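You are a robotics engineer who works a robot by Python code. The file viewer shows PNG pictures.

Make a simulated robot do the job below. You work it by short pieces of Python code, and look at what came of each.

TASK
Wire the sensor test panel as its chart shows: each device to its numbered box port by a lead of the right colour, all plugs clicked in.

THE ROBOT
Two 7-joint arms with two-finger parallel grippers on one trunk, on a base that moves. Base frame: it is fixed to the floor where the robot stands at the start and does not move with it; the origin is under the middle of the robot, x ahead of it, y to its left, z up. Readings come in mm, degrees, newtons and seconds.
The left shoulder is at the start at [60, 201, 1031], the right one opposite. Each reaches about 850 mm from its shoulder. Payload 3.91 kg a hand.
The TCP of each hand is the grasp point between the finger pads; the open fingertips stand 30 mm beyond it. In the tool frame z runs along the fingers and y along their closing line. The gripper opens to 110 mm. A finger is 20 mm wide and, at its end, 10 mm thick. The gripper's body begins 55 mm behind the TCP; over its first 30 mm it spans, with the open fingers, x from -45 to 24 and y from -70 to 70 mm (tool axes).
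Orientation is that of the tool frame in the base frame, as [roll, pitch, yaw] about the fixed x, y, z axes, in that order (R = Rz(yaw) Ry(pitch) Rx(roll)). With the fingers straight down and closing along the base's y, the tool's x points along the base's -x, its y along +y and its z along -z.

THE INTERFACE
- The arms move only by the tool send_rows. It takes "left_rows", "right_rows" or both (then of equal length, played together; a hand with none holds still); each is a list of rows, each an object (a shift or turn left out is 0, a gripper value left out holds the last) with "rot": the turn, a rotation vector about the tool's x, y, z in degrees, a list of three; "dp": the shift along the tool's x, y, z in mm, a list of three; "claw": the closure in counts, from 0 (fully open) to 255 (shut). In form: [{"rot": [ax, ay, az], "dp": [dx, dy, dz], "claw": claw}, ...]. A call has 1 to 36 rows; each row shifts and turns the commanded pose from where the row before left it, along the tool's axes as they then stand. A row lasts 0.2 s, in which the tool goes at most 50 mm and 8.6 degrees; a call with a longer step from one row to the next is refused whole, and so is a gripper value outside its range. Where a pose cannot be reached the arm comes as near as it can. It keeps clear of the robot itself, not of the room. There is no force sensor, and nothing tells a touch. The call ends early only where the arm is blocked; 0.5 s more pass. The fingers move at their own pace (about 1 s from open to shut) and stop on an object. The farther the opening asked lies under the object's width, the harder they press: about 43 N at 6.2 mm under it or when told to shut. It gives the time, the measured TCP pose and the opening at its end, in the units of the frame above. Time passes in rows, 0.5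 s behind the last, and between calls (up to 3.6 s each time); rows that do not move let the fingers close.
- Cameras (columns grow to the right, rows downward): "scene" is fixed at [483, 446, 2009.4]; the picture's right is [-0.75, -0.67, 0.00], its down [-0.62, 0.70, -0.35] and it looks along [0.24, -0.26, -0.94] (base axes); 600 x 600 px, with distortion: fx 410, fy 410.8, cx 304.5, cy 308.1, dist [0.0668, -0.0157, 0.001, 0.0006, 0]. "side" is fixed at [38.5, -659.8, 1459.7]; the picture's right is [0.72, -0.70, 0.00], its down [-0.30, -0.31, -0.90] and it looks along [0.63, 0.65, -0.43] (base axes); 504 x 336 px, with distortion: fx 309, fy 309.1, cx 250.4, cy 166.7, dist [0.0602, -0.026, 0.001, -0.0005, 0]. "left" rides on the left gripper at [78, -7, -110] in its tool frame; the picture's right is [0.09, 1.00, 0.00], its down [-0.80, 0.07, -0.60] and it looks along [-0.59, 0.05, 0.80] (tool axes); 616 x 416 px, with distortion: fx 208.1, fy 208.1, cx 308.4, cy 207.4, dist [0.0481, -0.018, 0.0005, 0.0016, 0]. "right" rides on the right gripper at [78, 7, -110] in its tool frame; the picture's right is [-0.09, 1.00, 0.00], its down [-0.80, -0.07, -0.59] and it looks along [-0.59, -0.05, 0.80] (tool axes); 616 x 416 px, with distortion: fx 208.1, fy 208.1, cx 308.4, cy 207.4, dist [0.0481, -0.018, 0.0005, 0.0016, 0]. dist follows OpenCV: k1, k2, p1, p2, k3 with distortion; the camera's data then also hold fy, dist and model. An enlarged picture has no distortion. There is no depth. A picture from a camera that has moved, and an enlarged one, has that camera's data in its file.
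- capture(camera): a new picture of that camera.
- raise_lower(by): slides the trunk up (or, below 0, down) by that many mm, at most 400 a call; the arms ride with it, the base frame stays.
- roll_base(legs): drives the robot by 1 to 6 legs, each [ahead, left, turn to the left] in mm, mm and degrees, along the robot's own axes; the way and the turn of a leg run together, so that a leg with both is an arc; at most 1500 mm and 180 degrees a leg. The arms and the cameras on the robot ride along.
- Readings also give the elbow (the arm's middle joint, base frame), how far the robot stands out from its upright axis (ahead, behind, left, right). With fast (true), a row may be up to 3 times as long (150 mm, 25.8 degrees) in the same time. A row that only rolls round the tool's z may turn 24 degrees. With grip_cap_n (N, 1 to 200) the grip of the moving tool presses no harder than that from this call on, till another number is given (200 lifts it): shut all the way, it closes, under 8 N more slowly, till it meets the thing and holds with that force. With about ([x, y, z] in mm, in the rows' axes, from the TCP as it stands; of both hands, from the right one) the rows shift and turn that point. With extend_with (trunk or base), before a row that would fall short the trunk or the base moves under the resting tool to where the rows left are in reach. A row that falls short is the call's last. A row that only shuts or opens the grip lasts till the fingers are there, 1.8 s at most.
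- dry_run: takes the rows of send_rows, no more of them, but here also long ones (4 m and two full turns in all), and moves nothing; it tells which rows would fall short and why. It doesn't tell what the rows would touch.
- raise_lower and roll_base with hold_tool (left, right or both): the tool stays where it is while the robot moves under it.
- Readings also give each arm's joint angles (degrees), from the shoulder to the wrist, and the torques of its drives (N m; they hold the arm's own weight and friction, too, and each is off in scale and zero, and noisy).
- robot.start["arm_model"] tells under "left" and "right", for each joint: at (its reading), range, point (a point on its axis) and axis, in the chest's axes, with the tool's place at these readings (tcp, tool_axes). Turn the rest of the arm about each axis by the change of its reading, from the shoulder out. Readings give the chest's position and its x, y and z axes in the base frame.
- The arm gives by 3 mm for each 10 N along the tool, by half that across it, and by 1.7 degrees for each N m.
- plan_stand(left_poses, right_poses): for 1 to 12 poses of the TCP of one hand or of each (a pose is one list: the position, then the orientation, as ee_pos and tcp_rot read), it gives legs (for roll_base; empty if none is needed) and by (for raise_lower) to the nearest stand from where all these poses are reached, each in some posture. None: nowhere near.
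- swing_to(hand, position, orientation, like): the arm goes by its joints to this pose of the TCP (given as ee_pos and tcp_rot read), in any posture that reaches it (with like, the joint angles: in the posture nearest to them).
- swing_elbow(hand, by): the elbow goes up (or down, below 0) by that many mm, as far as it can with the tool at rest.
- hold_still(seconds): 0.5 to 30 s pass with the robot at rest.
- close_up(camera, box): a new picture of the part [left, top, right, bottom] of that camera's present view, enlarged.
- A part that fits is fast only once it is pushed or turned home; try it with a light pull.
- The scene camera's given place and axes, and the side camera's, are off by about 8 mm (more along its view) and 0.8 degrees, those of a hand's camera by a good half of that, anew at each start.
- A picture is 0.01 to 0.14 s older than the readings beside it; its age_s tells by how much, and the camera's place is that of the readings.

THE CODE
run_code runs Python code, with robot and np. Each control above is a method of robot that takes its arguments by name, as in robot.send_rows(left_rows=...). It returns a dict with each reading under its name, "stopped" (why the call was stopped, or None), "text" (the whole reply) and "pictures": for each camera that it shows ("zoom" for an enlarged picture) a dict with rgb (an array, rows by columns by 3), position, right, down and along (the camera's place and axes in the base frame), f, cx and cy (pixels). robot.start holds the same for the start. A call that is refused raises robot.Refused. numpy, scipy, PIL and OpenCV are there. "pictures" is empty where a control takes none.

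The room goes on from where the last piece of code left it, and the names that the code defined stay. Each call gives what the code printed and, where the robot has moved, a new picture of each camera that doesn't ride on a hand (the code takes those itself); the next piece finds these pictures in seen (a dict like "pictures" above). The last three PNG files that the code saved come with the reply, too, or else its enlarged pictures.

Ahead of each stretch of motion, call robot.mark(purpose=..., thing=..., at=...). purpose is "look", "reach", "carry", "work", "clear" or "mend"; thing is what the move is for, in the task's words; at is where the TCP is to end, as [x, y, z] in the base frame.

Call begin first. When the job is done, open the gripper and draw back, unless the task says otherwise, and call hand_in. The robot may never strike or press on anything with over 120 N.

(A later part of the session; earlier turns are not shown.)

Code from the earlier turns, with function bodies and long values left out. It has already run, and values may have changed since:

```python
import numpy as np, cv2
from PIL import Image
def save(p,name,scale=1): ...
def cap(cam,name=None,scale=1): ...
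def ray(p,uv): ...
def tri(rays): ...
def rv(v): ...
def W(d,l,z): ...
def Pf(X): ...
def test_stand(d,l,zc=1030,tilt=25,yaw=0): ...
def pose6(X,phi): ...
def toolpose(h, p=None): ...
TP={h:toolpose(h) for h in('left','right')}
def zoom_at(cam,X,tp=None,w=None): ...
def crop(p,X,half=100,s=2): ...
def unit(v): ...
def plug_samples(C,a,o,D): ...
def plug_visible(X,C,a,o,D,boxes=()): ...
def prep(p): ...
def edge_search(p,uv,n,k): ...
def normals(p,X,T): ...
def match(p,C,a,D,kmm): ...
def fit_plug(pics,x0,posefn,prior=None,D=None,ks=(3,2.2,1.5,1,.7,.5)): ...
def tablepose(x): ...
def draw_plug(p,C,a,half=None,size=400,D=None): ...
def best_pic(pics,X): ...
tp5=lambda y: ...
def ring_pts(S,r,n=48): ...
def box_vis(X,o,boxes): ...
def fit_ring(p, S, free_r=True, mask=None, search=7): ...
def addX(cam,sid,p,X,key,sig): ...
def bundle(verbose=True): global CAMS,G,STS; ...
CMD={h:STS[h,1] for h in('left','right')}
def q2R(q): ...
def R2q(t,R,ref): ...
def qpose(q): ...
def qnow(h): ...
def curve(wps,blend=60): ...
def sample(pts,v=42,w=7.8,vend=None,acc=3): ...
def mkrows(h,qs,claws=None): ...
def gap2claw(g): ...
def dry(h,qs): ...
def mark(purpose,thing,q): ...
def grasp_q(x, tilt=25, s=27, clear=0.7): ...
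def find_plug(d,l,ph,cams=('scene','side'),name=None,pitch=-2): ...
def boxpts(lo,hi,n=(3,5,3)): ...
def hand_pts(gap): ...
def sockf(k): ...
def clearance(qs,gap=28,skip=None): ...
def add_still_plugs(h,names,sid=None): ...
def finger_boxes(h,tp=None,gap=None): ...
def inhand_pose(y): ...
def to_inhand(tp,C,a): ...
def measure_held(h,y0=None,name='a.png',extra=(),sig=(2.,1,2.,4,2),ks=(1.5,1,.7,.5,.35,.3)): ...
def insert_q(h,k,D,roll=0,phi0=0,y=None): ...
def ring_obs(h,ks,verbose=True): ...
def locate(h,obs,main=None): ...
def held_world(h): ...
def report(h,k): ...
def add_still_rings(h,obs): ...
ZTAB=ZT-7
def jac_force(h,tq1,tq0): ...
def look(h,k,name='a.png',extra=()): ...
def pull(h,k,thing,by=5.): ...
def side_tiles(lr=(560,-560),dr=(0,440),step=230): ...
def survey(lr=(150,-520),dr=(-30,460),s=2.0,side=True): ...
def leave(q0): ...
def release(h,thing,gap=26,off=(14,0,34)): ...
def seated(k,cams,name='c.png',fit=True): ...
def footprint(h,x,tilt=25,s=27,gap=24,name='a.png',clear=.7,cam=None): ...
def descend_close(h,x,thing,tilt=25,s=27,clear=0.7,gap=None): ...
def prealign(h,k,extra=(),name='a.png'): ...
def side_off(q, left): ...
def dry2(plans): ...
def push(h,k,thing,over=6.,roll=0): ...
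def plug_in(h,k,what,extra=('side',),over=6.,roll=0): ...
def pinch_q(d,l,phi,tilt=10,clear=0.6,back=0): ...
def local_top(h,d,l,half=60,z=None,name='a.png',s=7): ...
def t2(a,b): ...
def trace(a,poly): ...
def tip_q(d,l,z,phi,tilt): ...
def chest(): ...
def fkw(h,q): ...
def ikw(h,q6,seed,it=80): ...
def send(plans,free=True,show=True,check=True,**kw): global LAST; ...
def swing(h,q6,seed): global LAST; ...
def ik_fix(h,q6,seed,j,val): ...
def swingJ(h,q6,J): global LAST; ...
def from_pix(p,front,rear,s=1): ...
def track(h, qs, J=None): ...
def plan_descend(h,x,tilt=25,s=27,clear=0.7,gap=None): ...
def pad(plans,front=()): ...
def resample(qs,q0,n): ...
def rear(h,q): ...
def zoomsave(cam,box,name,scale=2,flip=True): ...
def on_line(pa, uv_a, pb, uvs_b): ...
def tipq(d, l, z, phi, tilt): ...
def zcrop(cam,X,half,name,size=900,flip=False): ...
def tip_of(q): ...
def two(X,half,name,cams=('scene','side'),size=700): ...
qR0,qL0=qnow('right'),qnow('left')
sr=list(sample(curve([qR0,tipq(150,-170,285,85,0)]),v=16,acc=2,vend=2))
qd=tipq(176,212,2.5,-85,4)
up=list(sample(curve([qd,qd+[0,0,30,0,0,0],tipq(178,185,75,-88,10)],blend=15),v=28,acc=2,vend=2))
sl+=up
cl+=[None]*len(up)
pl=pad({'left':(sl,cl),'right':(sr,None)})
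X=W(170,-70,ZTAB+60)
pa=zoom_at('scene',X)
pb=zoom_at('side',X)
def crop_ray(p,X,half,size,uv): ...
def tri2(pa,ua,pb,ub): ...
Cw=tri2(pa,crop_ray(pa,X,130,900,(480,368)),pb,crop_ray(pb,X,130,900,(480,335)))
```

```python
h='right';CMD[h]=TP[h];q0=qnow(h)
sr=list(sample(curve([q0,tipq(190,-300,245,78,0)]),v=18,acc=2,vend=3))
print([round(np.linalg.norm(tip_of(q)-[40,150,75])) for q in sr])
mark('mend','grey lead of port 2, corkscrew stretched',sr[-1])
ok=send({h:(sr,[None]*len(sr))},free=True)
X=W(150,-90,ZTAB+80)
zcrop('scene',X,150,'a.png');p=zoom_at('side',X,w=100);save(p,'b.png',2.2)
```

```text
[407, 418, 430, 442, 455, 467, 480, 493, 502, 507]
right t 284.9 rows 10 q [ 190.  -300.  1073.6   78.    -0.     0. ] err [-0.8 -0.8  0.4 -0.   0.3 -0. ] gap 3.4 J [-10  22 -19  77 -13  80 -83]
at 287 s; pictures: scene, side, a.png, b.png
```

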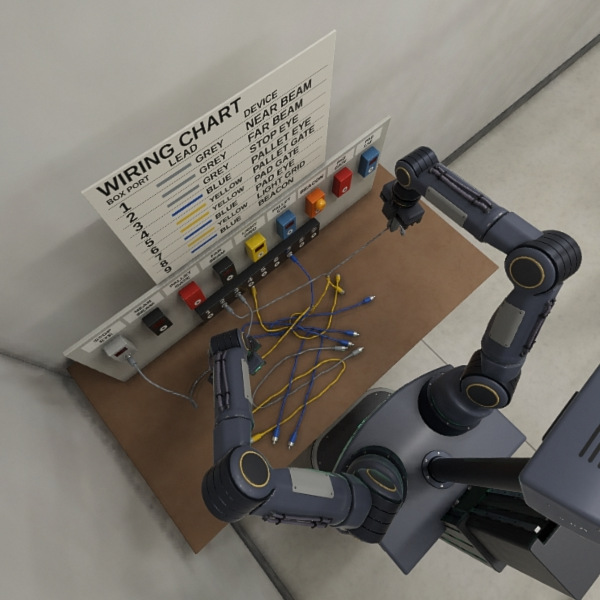

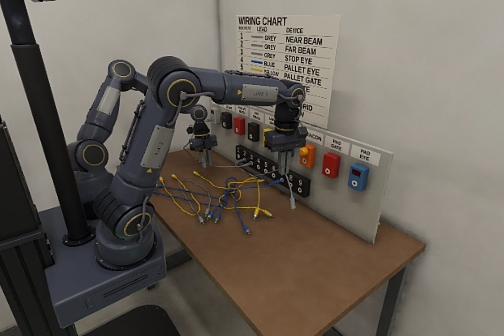

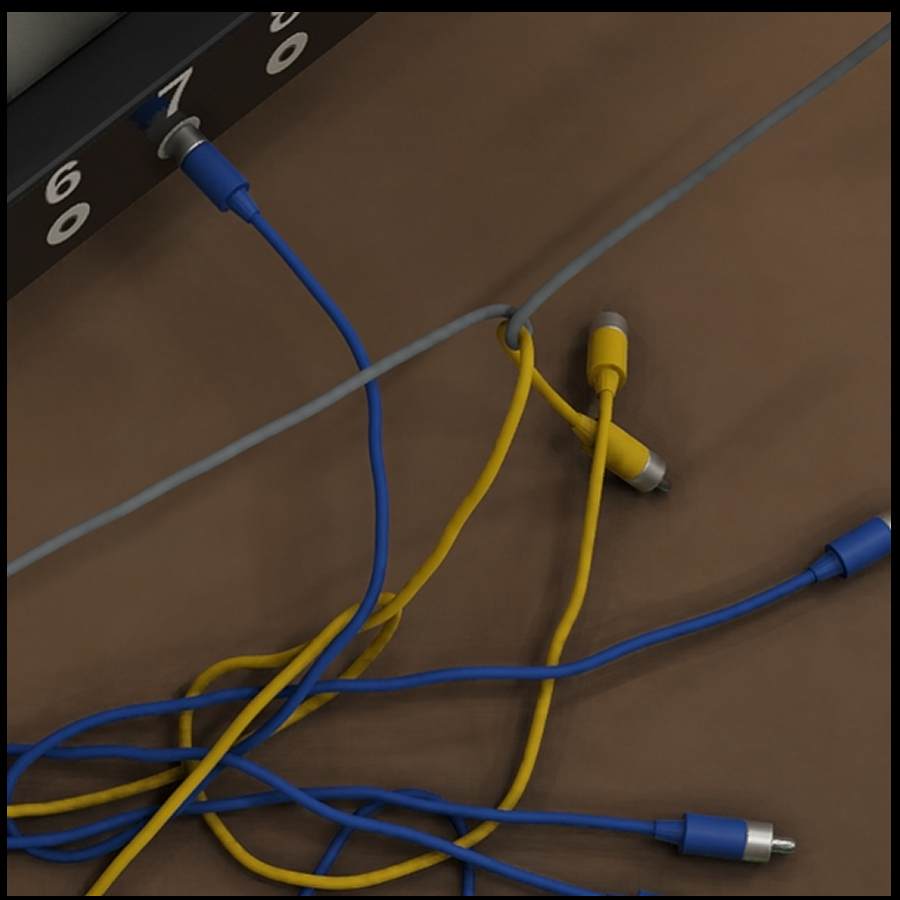

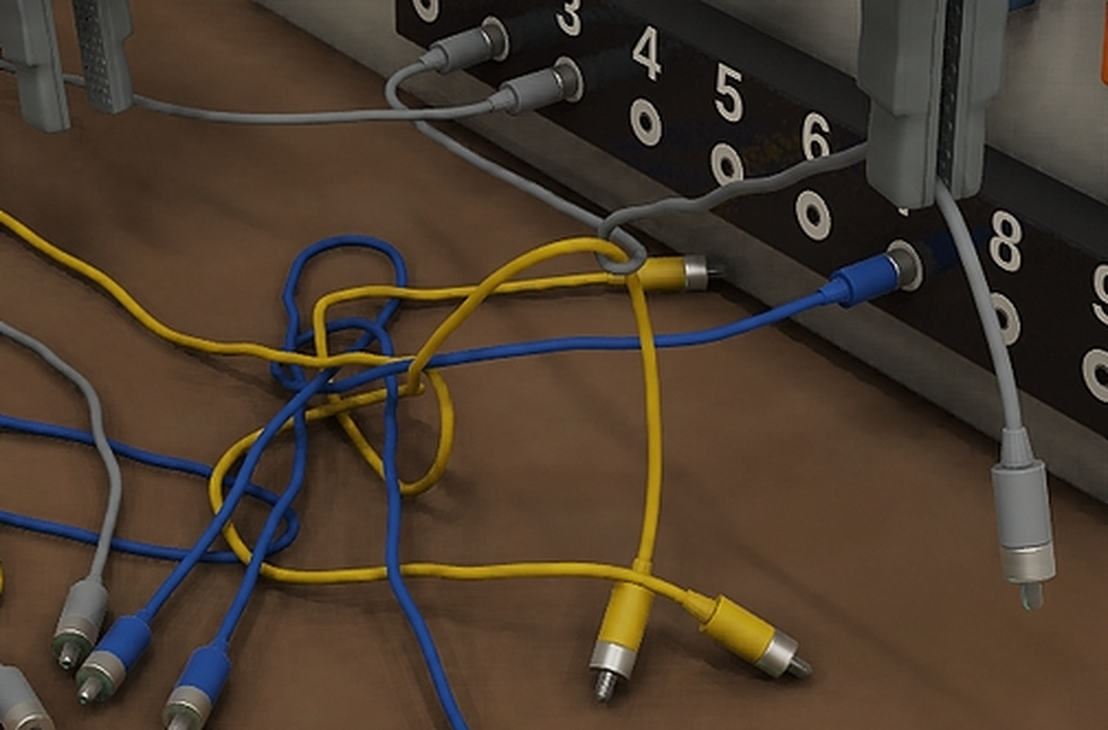

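```python
am=robot.start['arm_model']['right'];
try: print([j['range'] for j in am['joints']])
except Exception as e: print(am)
h='right';CMD[h]=TP[h];q0=qnow(h)
for ph in (150,170,185,200):
    sr=list(sample(curve([q0,tipq(160,-200,285,100,0),tipq(160,-130,300,ph,0)],blend=50),v=24))
    print(ph,len(sr),dry(h,sr)[:160],np.round(track(h,sr)[-1]),clearance(sr,4))
```

```text
{'at': [-18.73, 1.64, 11.83, 88.79, -17.77, 99.66, 29.13], 'range': [[-129.0, 129.0], [-84.0, 118.0], [-147.0, 147.0], [2.0, 152.0], [-164.0, 164.0], [-115.0, 115.0], [-172.0, 172.0]], 'point': [[58.9, -146.1, -150.9], [58.7, -201.3, 0.3], [61.3, -235.2, 95.9], [67.4, -314.2, 318.8], [153.4, -266.3, 335.7], [336.0, -164.5, 371.5], [336.1, -164.5, 301.5]], 'axis': [[0.0012, 0.3428, -0.9394], [-0.3215, 0.8897, 0.3243], [0.0258, -0.3341, 0.9422], [-0.5088, 0.8069, 0.3001], [0.8609, 0.48, 0.1691], [-0.4869, 0.8735, -0.0007], [0.0014, 0.0, -1.0]], 'slides': [False, False, False, False, False, False, False], 'tcp': [336.3, -164.5, 166.5], 'tool_axes': [[-1.0, 0.0, -0.0014], [0.0, 1.0, 0.0], [0.0014, 0.0, -1.0]]}
150 13 every row is in reach [ -20.   32.   -1.   63.  -18.   92. -131.] {'fing-panel': (137.6, 8), 'fing-table': (247.6, 0), 'dome': (131.6, 5), 'plugs': (235.7, 10), 'body-panel': (59.4, 12), 'body-table': (332.6, 0)}
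170 16 every row is in reach [ -18.   32.    2.   63.  -20.   93. -150.] {'fing-panel': (137.6, 8), 'fing-table': (247.6, 0), 'dome': (130.7, 6), 'plugs': (235.3, 11), 'body-panel': (56.2, 13), 'body-table': (332.5, 0)}
185 17 every row is in reach [ -16.   32.    5.   63.  -21.   93. -164.] {'fing-panel': (137.6, 7), 'fing-table': (247.8, 0), 'dome': (130.4, 6), 'plugs': (235.3, 11), 'body-panel': (56.3, 12), 'body-table': (332.7, 0)}
200 19 every row is in reach [ -11.   32.   14.   63.  -26.   94. -172.] {'fing-panel': (137.6, 7), 'fing-table': (247.7, 0), 'dome': (130.1, 6), 'plugs': (235.3, 12), 'body-panel': (56.2, 17), 'body-table': (332.7, 0)}
at 292 s; pictures: scene, side
```

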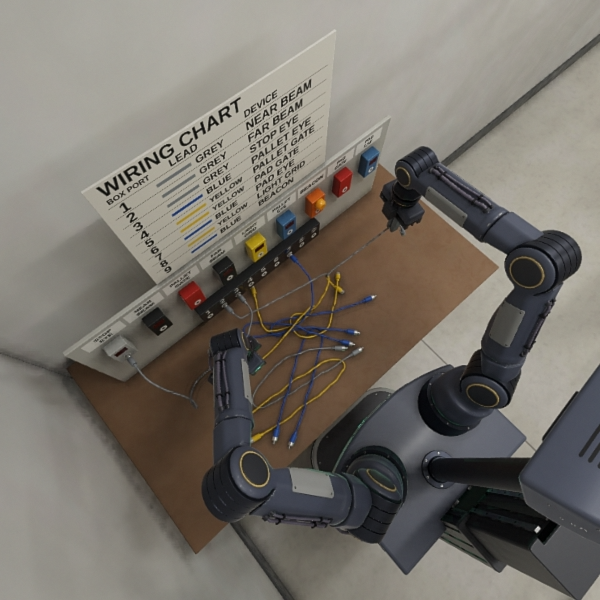

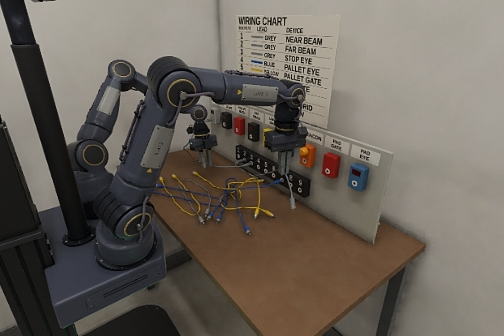

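```python
sr=list(sample(curve([q0,tipq(170,-200,285,105,0),tipq(165,-115,305,185,0)],blend=50),v=24))
print([round(np.linalg.norm(tip_of(q)-[40,150,75])) for q in sr])
mark('mend','grey lead of port 2, twist unwound',sr[-1])
ok=send({h:(sr,[None]*len(sr))},free=True)
X=W(160,-70,ZTAB+80)
zcrop('scene',X,150,'a.png');p=zoom_at('side',X,w=100);save(p,'b.png',2.2)
```

```text
[501, 490, 474, 458, 444, 433, 424, 418, 412, 407, 402, 397, 392, 387, 382, 379, 377]
right t 296.7 rows 17 q [ 165.  -115.  1133.6  185.    -0.     0. ] err [ 0.9 -0.1  0.  -0.1  0.3 -0.1] gap 3.4 J [ -18   31    5   63  -21   94 -162]
at 299 s; pictures: scene, side, a.png, b.png
```

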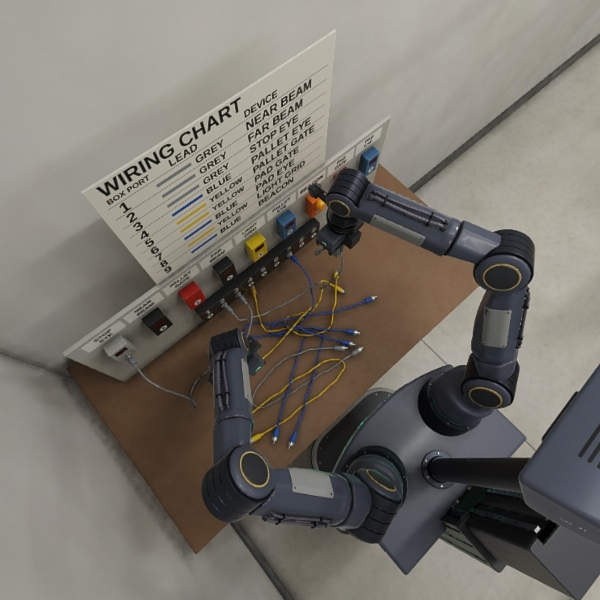

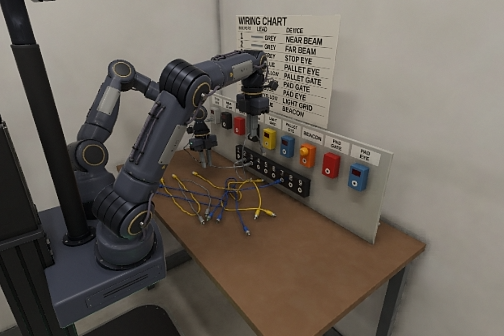

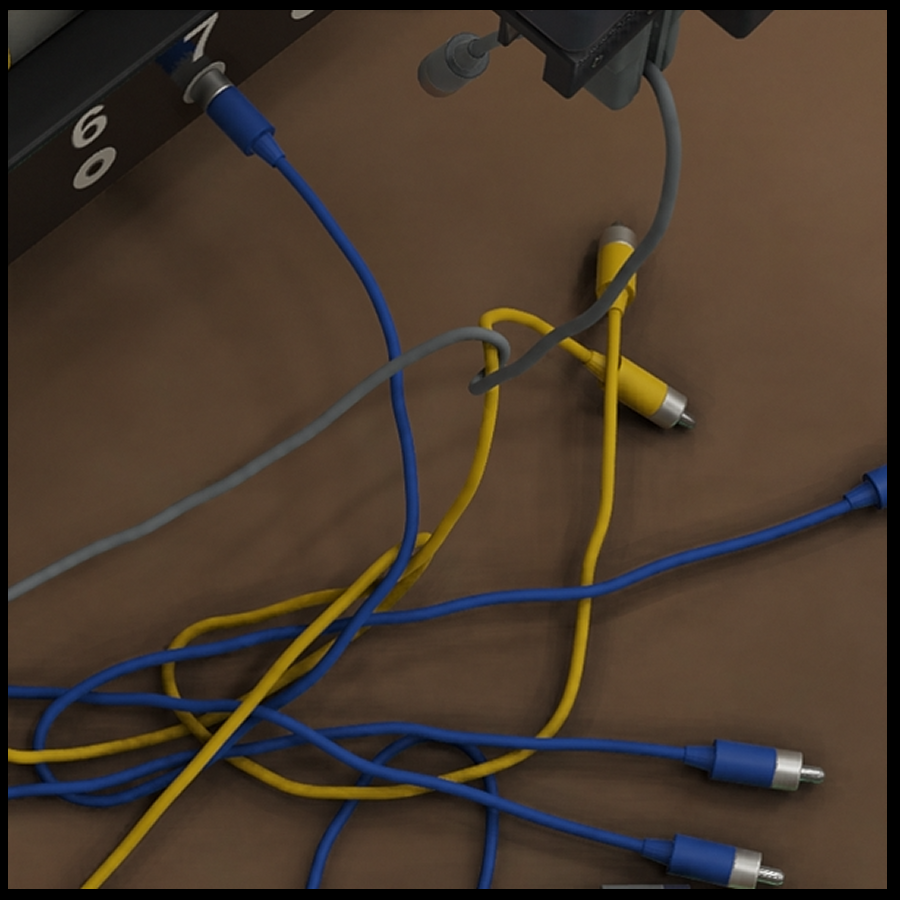

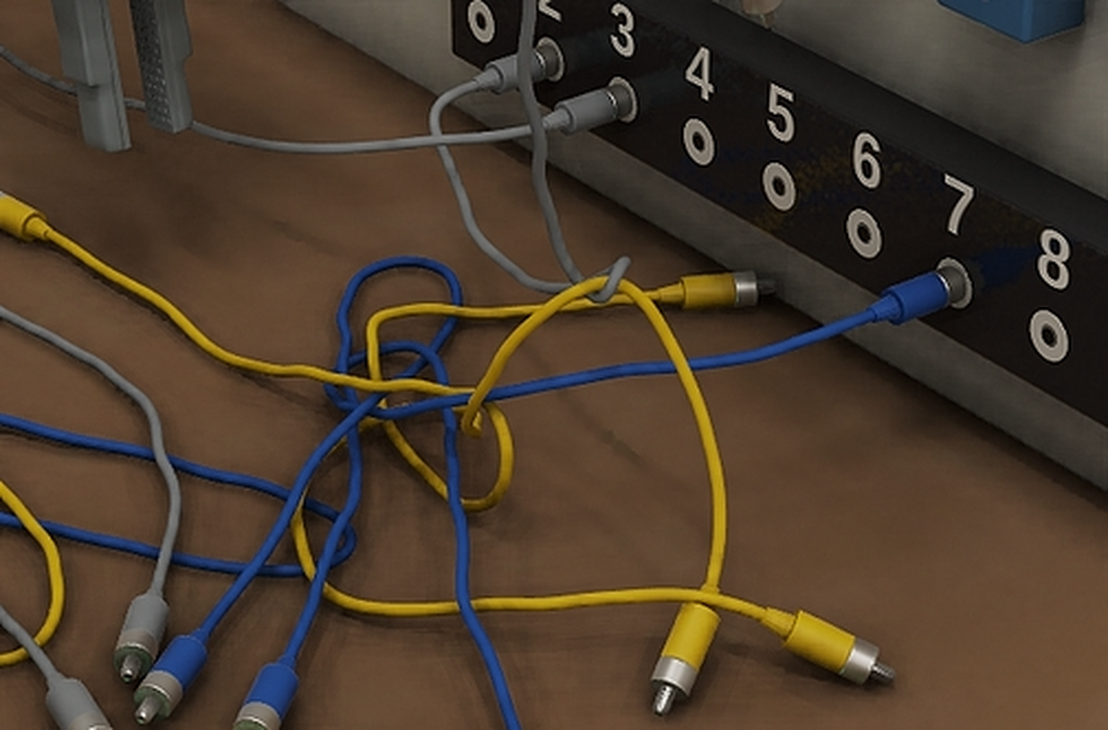

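```python
pa=zoom_at('scene',X);pb=p
A=lambda uv:crop_ray(pa,X,150,900,uv)
polyb=np.array([(470,425),(480,392),(500,352),(530,322),(570,294),(600,282),(625,285),(655,320),(685,380),(705,450),(718,530),(712,585)])/2.2
for uv in [(425,555),(450,525),(475,487),(488,445),(493,400),(492,360),(488,322),(520,316),(560,340),(590,358)]:
    print(uv,np.round(on_line(pa,A(uv),pb,polyb)[0],1),round(on_line(pa,A(uv),pb,polyb)[1],2))
two(W(160,-85,ZTAB+105),45,'a.png')
```

```text
(425, 555) [176.7 -44.7  58. ] 0.09
(450, 525) [178.3 -53.7  74.1] 0.07
(475, 487) [178.1 -64.   91. ] 0.13
(488, 445) [173.3 -73.2 104. ] 0.07
(493, 400) [165.5 -81.9 114.2] 0.25
(492, 360) [ 128.9 -121.8   21.8] 0.06
(488, 322) [ 133.6 -111.5   78.4] 0.0
(520, 316) [ 139.3 -120.9   79. ] 0.02
(560, 340) [ 169.1 -106.5  132.1] 0.03
(590, 358) [ 180.5 -108.9  133.4] 0.03
at 305 s; pictures: a.png
```

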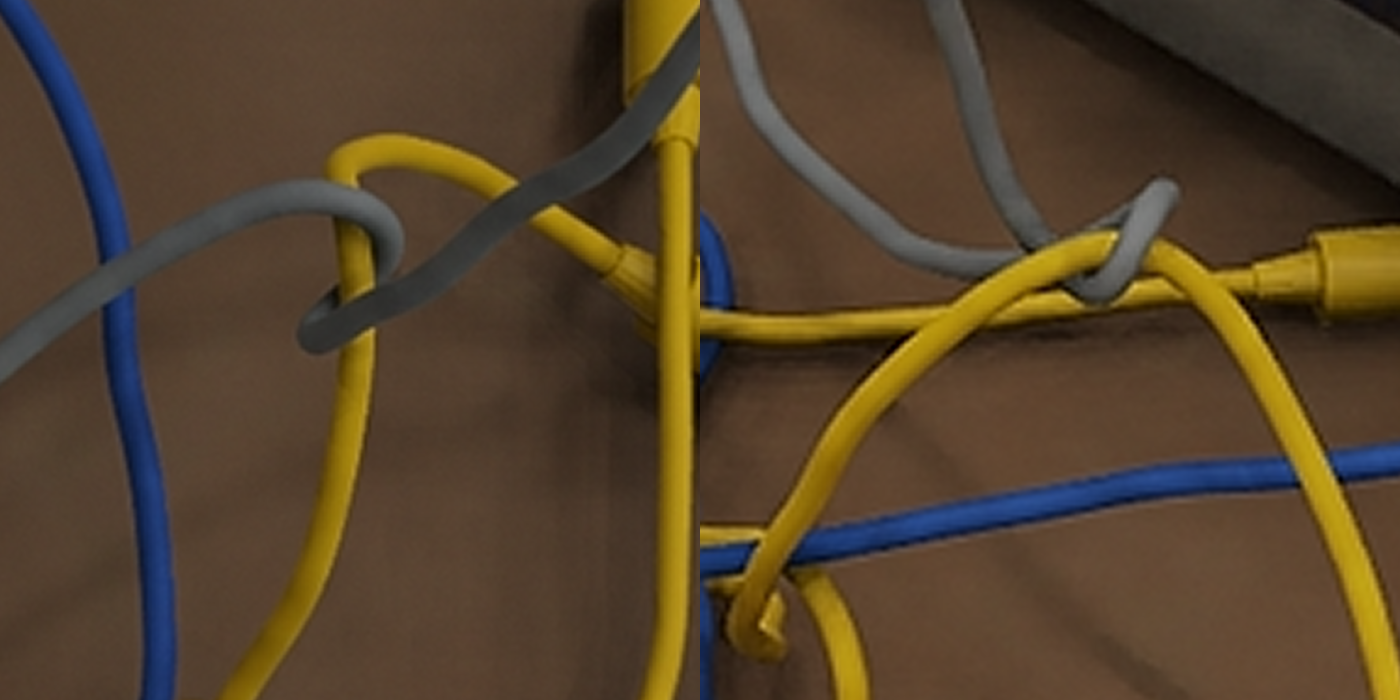

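```python
def ptq(P,phi,tilt,depth=7,roll=0):
    # TCP pose with the point P (d,l,height over the table) lying `depth` mm inside the fingertips
    R=q2R([0,0,0,phi,tilt,roll]);X=W(P[0],P[1],ZTAB+P[2])-R@[0,0,29.7-depth];return np.r_[Pf(X),phi,tilt,roll]
h='left';CMD[h]=TP[h];q0=qnow(h)
qp=ptq((178.3,-55,76),-92,45,depth=8);qa=ptq((178.3,-55,76),-92,45,depth=-32)
qs=list(sample(curve([q0,qa+[0,60,22,0,-8,0],qa,qp],blend=[50,15]),v=34,vend=4))
print(len(qs),dry(h,qs),clearance(qs,20),np.round(track(h,qs)[-1]))
mark('mend','yellow strand caught in the grey lead',qp)
ok=send({h:(qs+[qp],[gap2claw(20)]+[None]*(len(qs)-1)+[255])},free=True)
two(W(178,-60,ZTAB+85),55,'a.png',cams=('left','side'))
```

```text
10 every row is in reach {'fing-panel': (148.2, 6), 'fing-table': (63.1, 9), 'dome': (210.0, 9), 'plugs': (83.9, 9), 'body-panel': (103.5, 6), 'body-table': (87.8, 9)} [ 14.  60.  42.  89. -18.  37. -68.]
left t 308.9 rows 11 q [177.8 -39.7 890.2 -92.   45.    0. ] err [-0.7 -0.8 -0.4  0.1  0.  -0.1] gap 3.0 J [ 14  60  42  90 -19  36 -68]
at 310 s; pictures: scene, side, a.png
```

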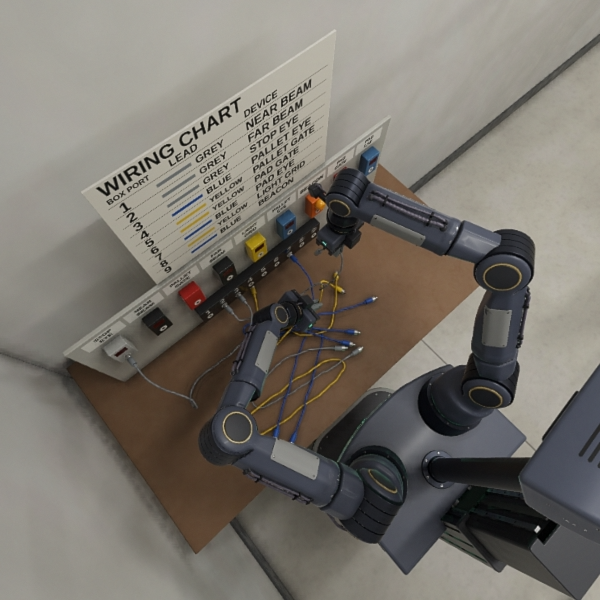

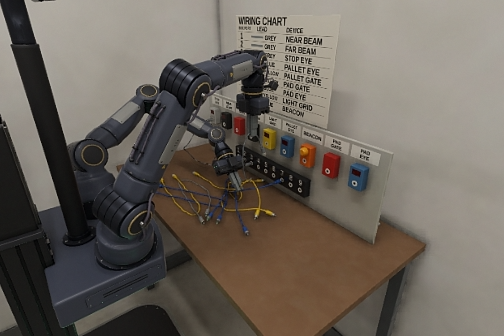

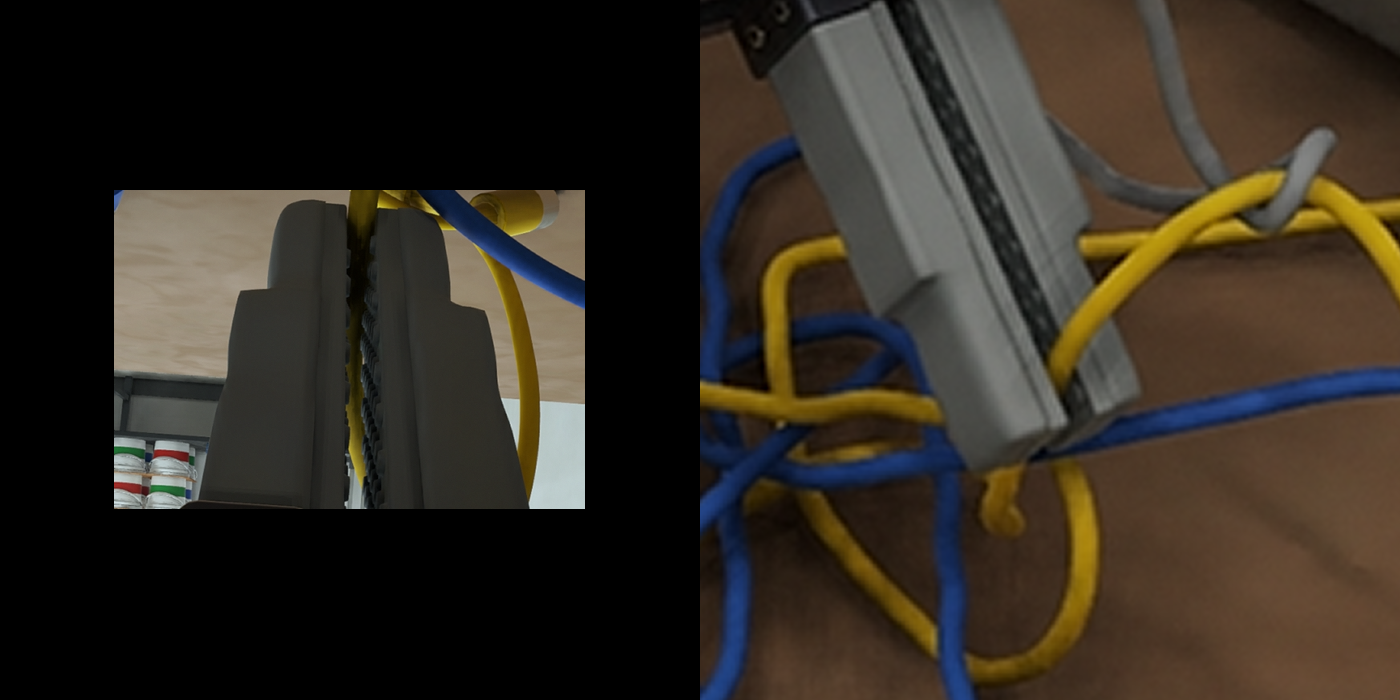

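```python
for h_ in ('left','right'): CMD[h_]=TP[h_]
qR0,qL0=qnow('right'),qnow('left')
qR1=ptq((118,-10,410),185,-40);qR2=ptq((115,-5,505),185,-50)
qL1=ptq((238,-12,58),-92,45,depth=8)
sr=list(sample(curve([qR0,qR1]),v=14,acc=2,vend=2));sl=resample(list(sample(curve([qL0,qL1]),v=8,acc=2,vend=2)),qL0,len(sr))
print(len(sr),dry2({'left':sl+[sl[-1]],'right':sr+[qR2*.3+qR1*.7]}),np.round(track('right',sr+[qR2])[-2:]))
mark('mend','grey lead lifted off the yellow one',qR1)
ok=send({'left':(sl,[None]*len(sl)),'right':(sr,[None]*len(sr))},free=True)
X=W(175,-20,ZTAB+190)
zcrop('scene',X,130,'a.png');p=zoom_at('side',X,w=130);save(p,'b.png',2.2)
```

```text
12 every row is in reach [[ -35.   25.    5.   71.  -41.   64. -142.]
 [ -39.   24.    5.   61.  -46.   67. -143.]]
left t 312.3 rows 12 q [237.5   3.3 872.2 -92.   45.    0. ] err [-0.3  0.4 -1.5  0.2  0.1 -0.2] gap 3.6 J [ 23  55  43 105 -19  29 -70]
right t 312.3 rows 12 q [ 132.5  -11.3 1226.2  185.   -40.     0. ] err [-0.1  1.4  0.1  0.  -0.  -0.2] gap 3.4 J [ -34   24    5   72  -41   64 -141]
at 313 s; pictures: scene, side, a.png, b.png
```

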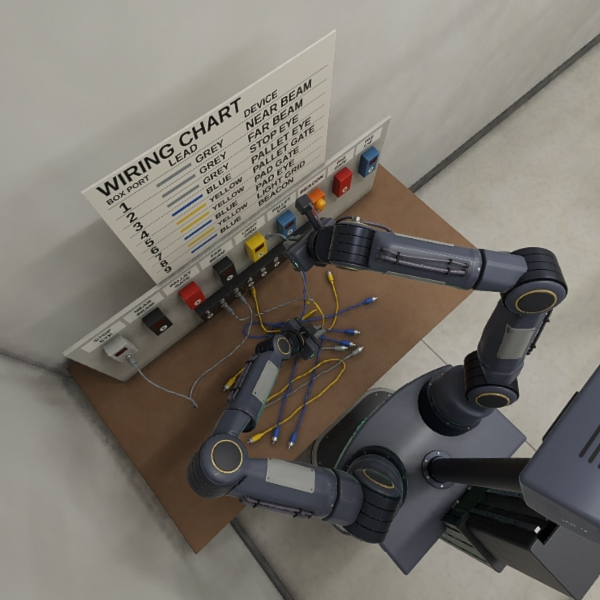

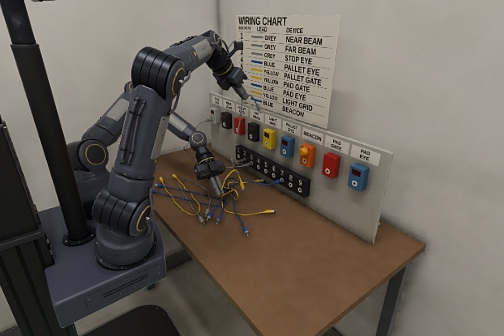

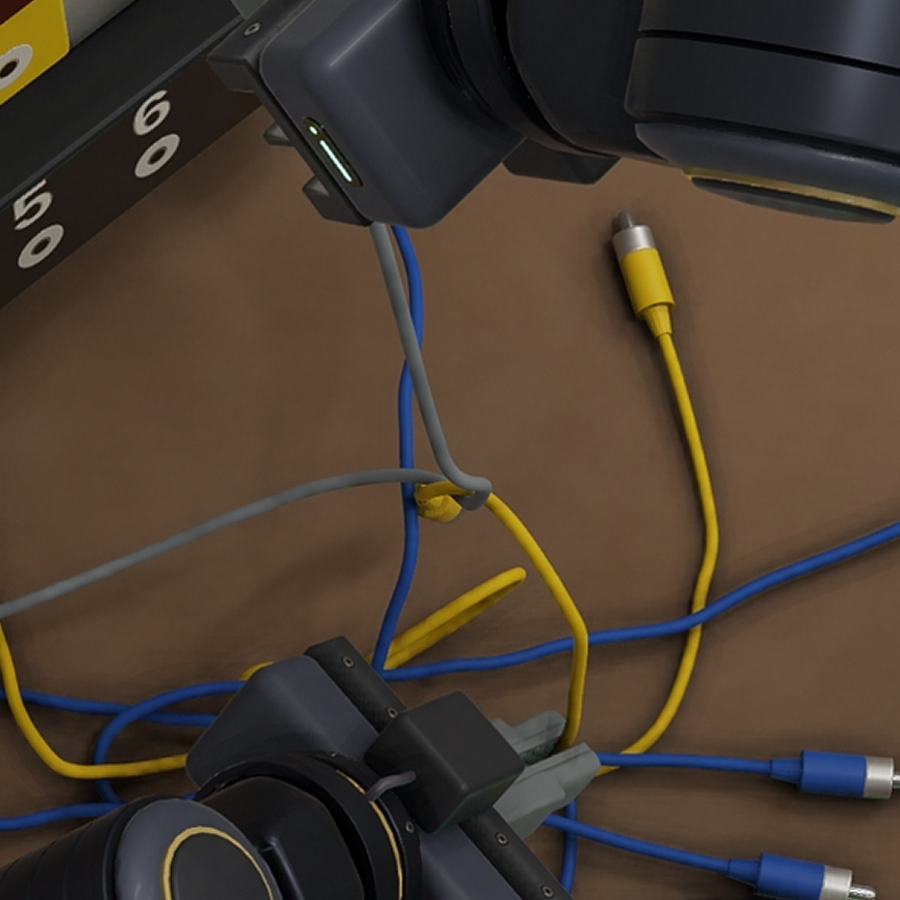

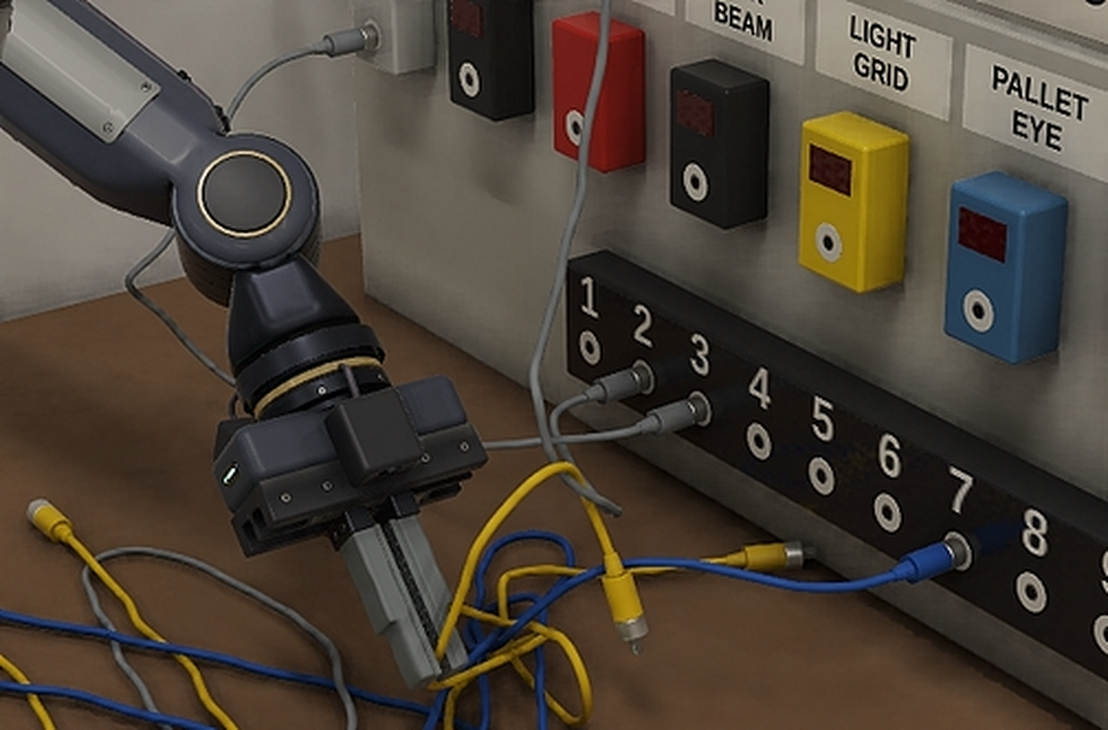

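```python
h='right';CMD[h]=TP[h];q0=qnow(h)
sr=list(sample(curve([q0,qR2]),v=14,acc=2,vend=2))
mark('mend','grey lead lifted off the yellow one',qR2)
ok=send({h:(sr,[None]*len(sr))},free=True)
X=W(175,-20,ZTAB+220)
zcrop('scene',X,130,'a.png');p=zoom_at('side',X,w=130);save(p,'b.png',2.2)
```

```text
right t 315.0 rows 8 q [ 132.3   -6.5 1318.4  185.   -50.     0. ] err [ 1.1  0.2 -0.5  0.3 -0.2  0.3] gap 3.4 J [ -39   24    6   62  -47   67 -143]
at 317 s; pictures: scene, side, a.png, b.png
```

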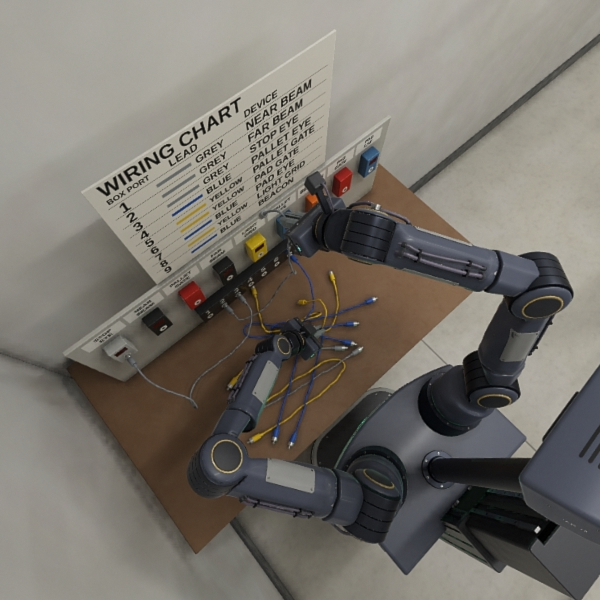

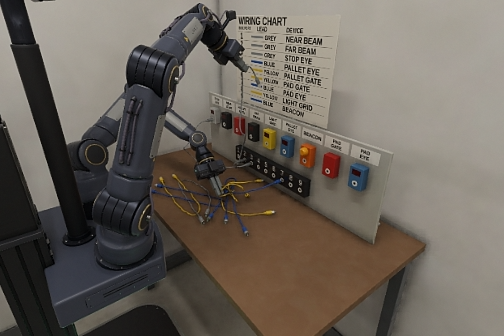

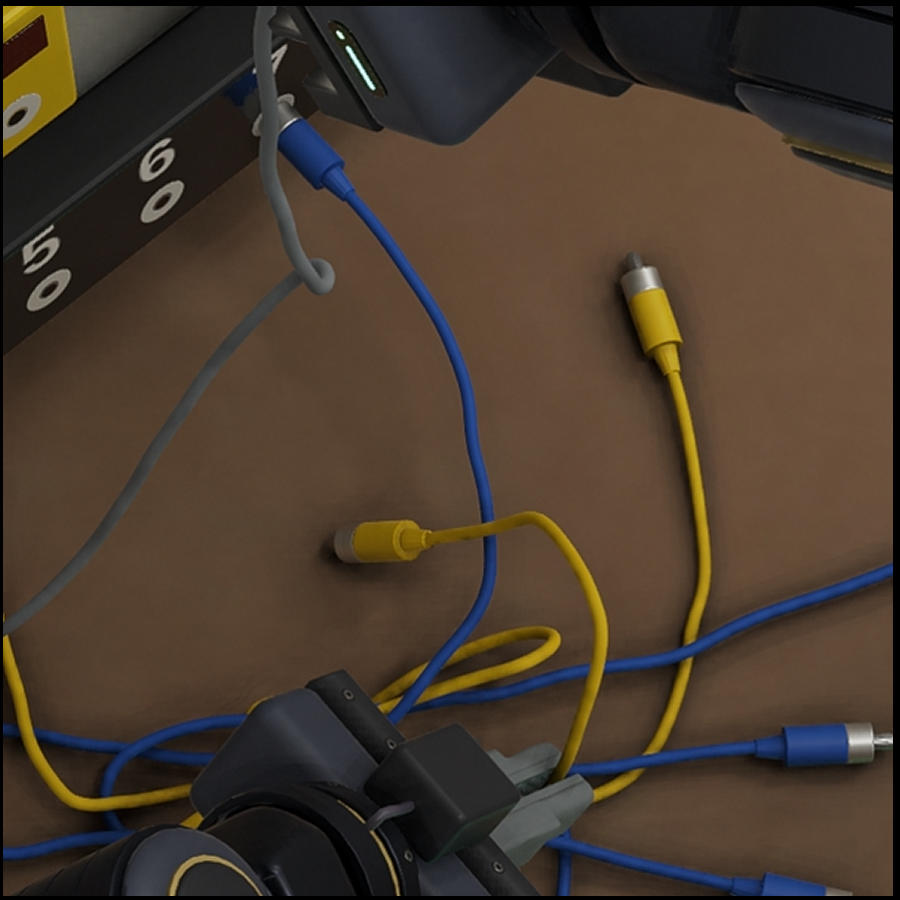

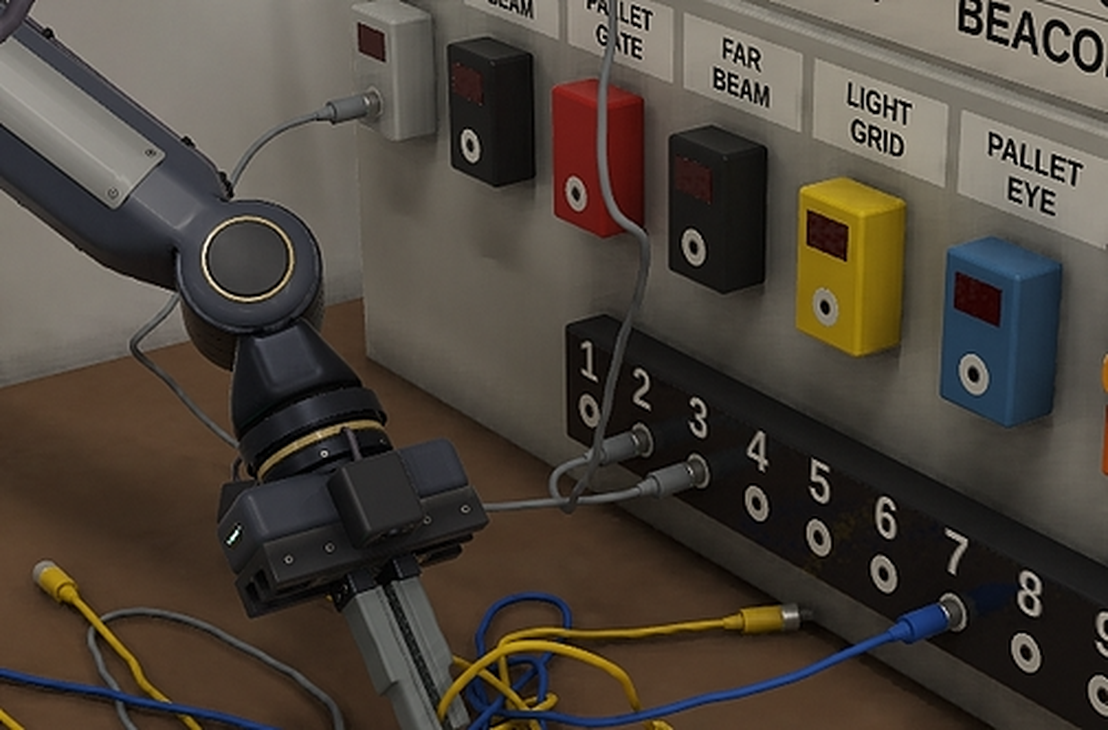

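```python
p=zoom_at('side',W(190,-30,ZTAB+20),w=90);save(p,'c.png',2.4)
survey((350,-300),(-20,420),2.1)
```

```text
at 317 s; pictures: c.png, a.png, b.png
```

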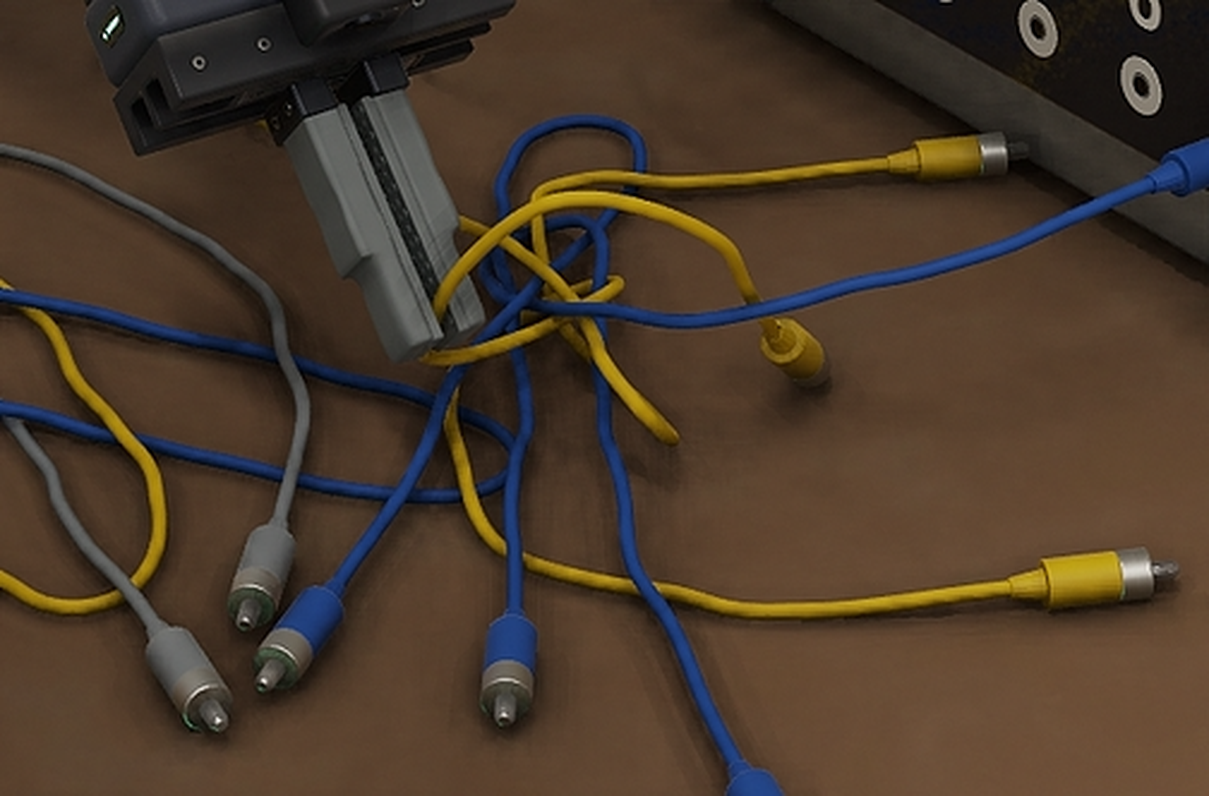

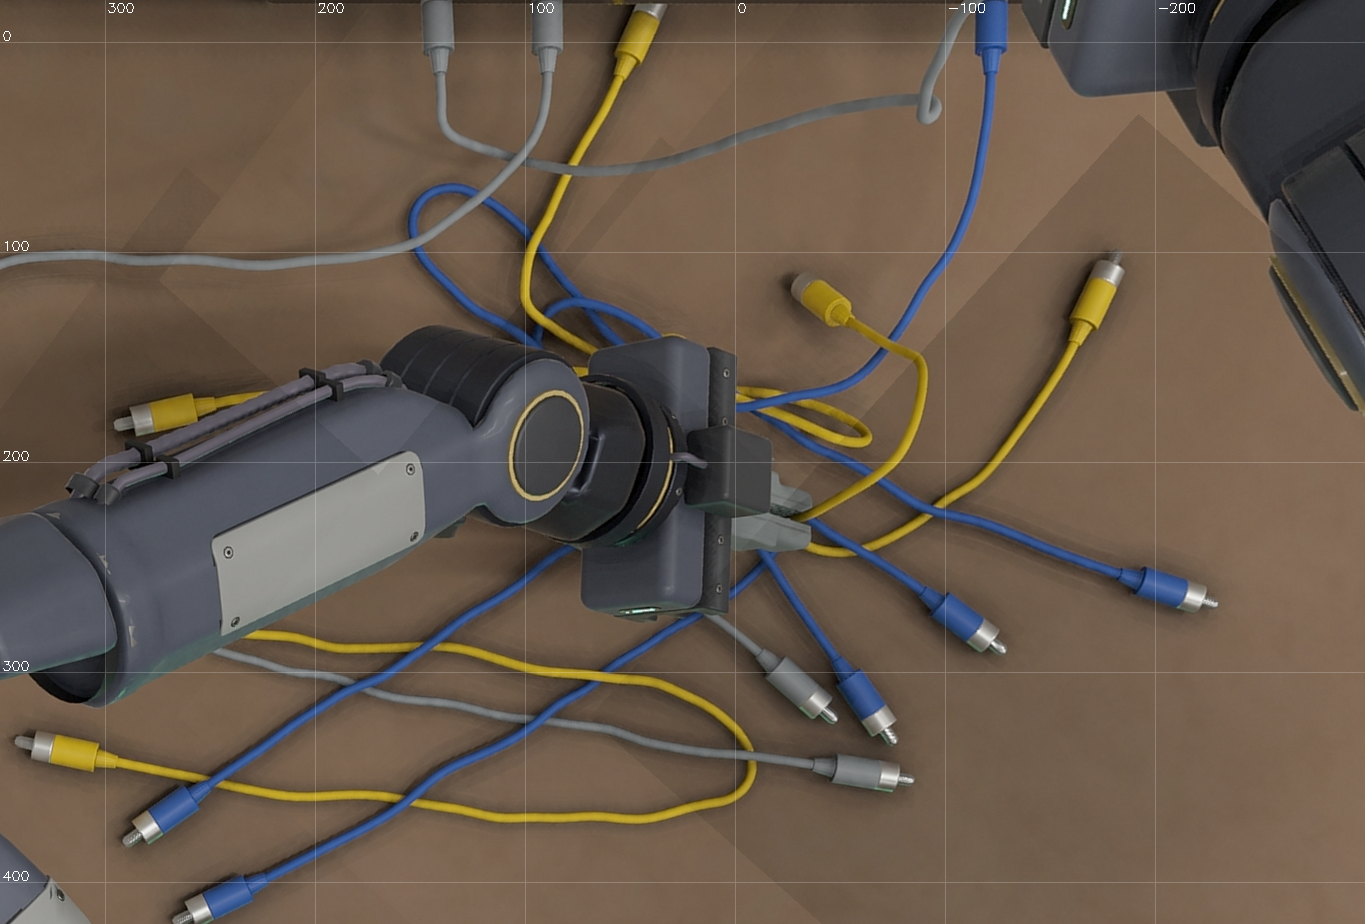

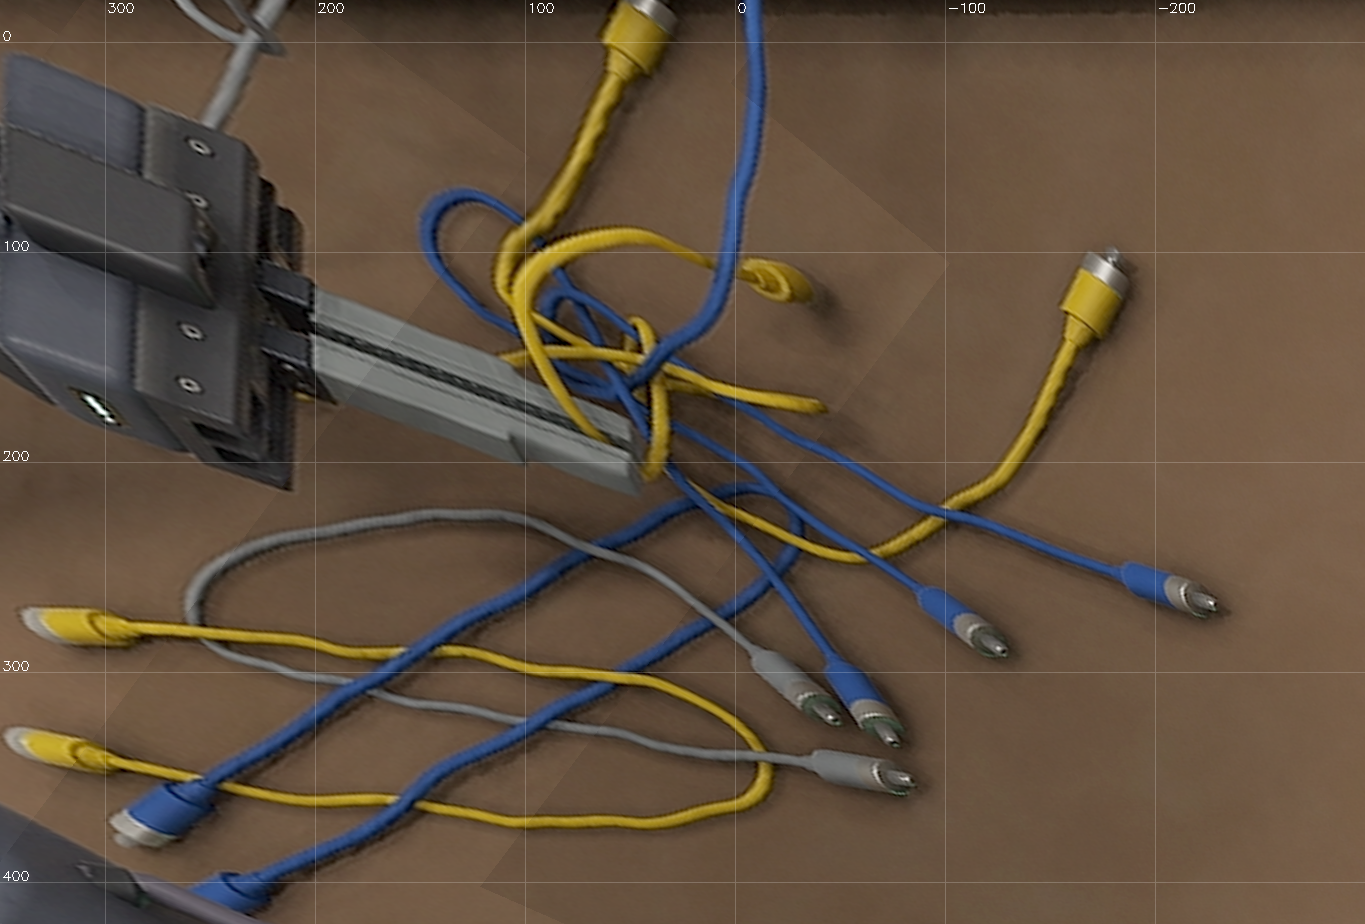

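```python
h='left';CMD[h]=TP[h];q0=qnow(h)
q1=ptq((212,-100,95),-88,12,depth=8)
qs=list(sample(curve([q0,ptq((222,-50,92),-90,32,depth=8),q1],blend=30),v=22,acc=2,vend=2))
mark('carry','yellow lead for port 8, its free end to the clear table',q1)
ok=send({h:(qs,[None]*len(qs))},free=True)
p=zoom_at('side',W(190,-110,ZTAB+40),w=110);save(p,'c.png',2.2)
survey((200,-330),(20,380),2.4,side=False)
```

```text
left t 318.6 rows 7 q [212.2 -95.5 915.1 -88.   12.    0. ] err [-0.3 -0.5  0.3  0.1  0.2 -0. ] gap 3.6 J [-22  54  19  81 -28  54 -35]
at 322 s; pictures: scene, side, c.png, a.png
```

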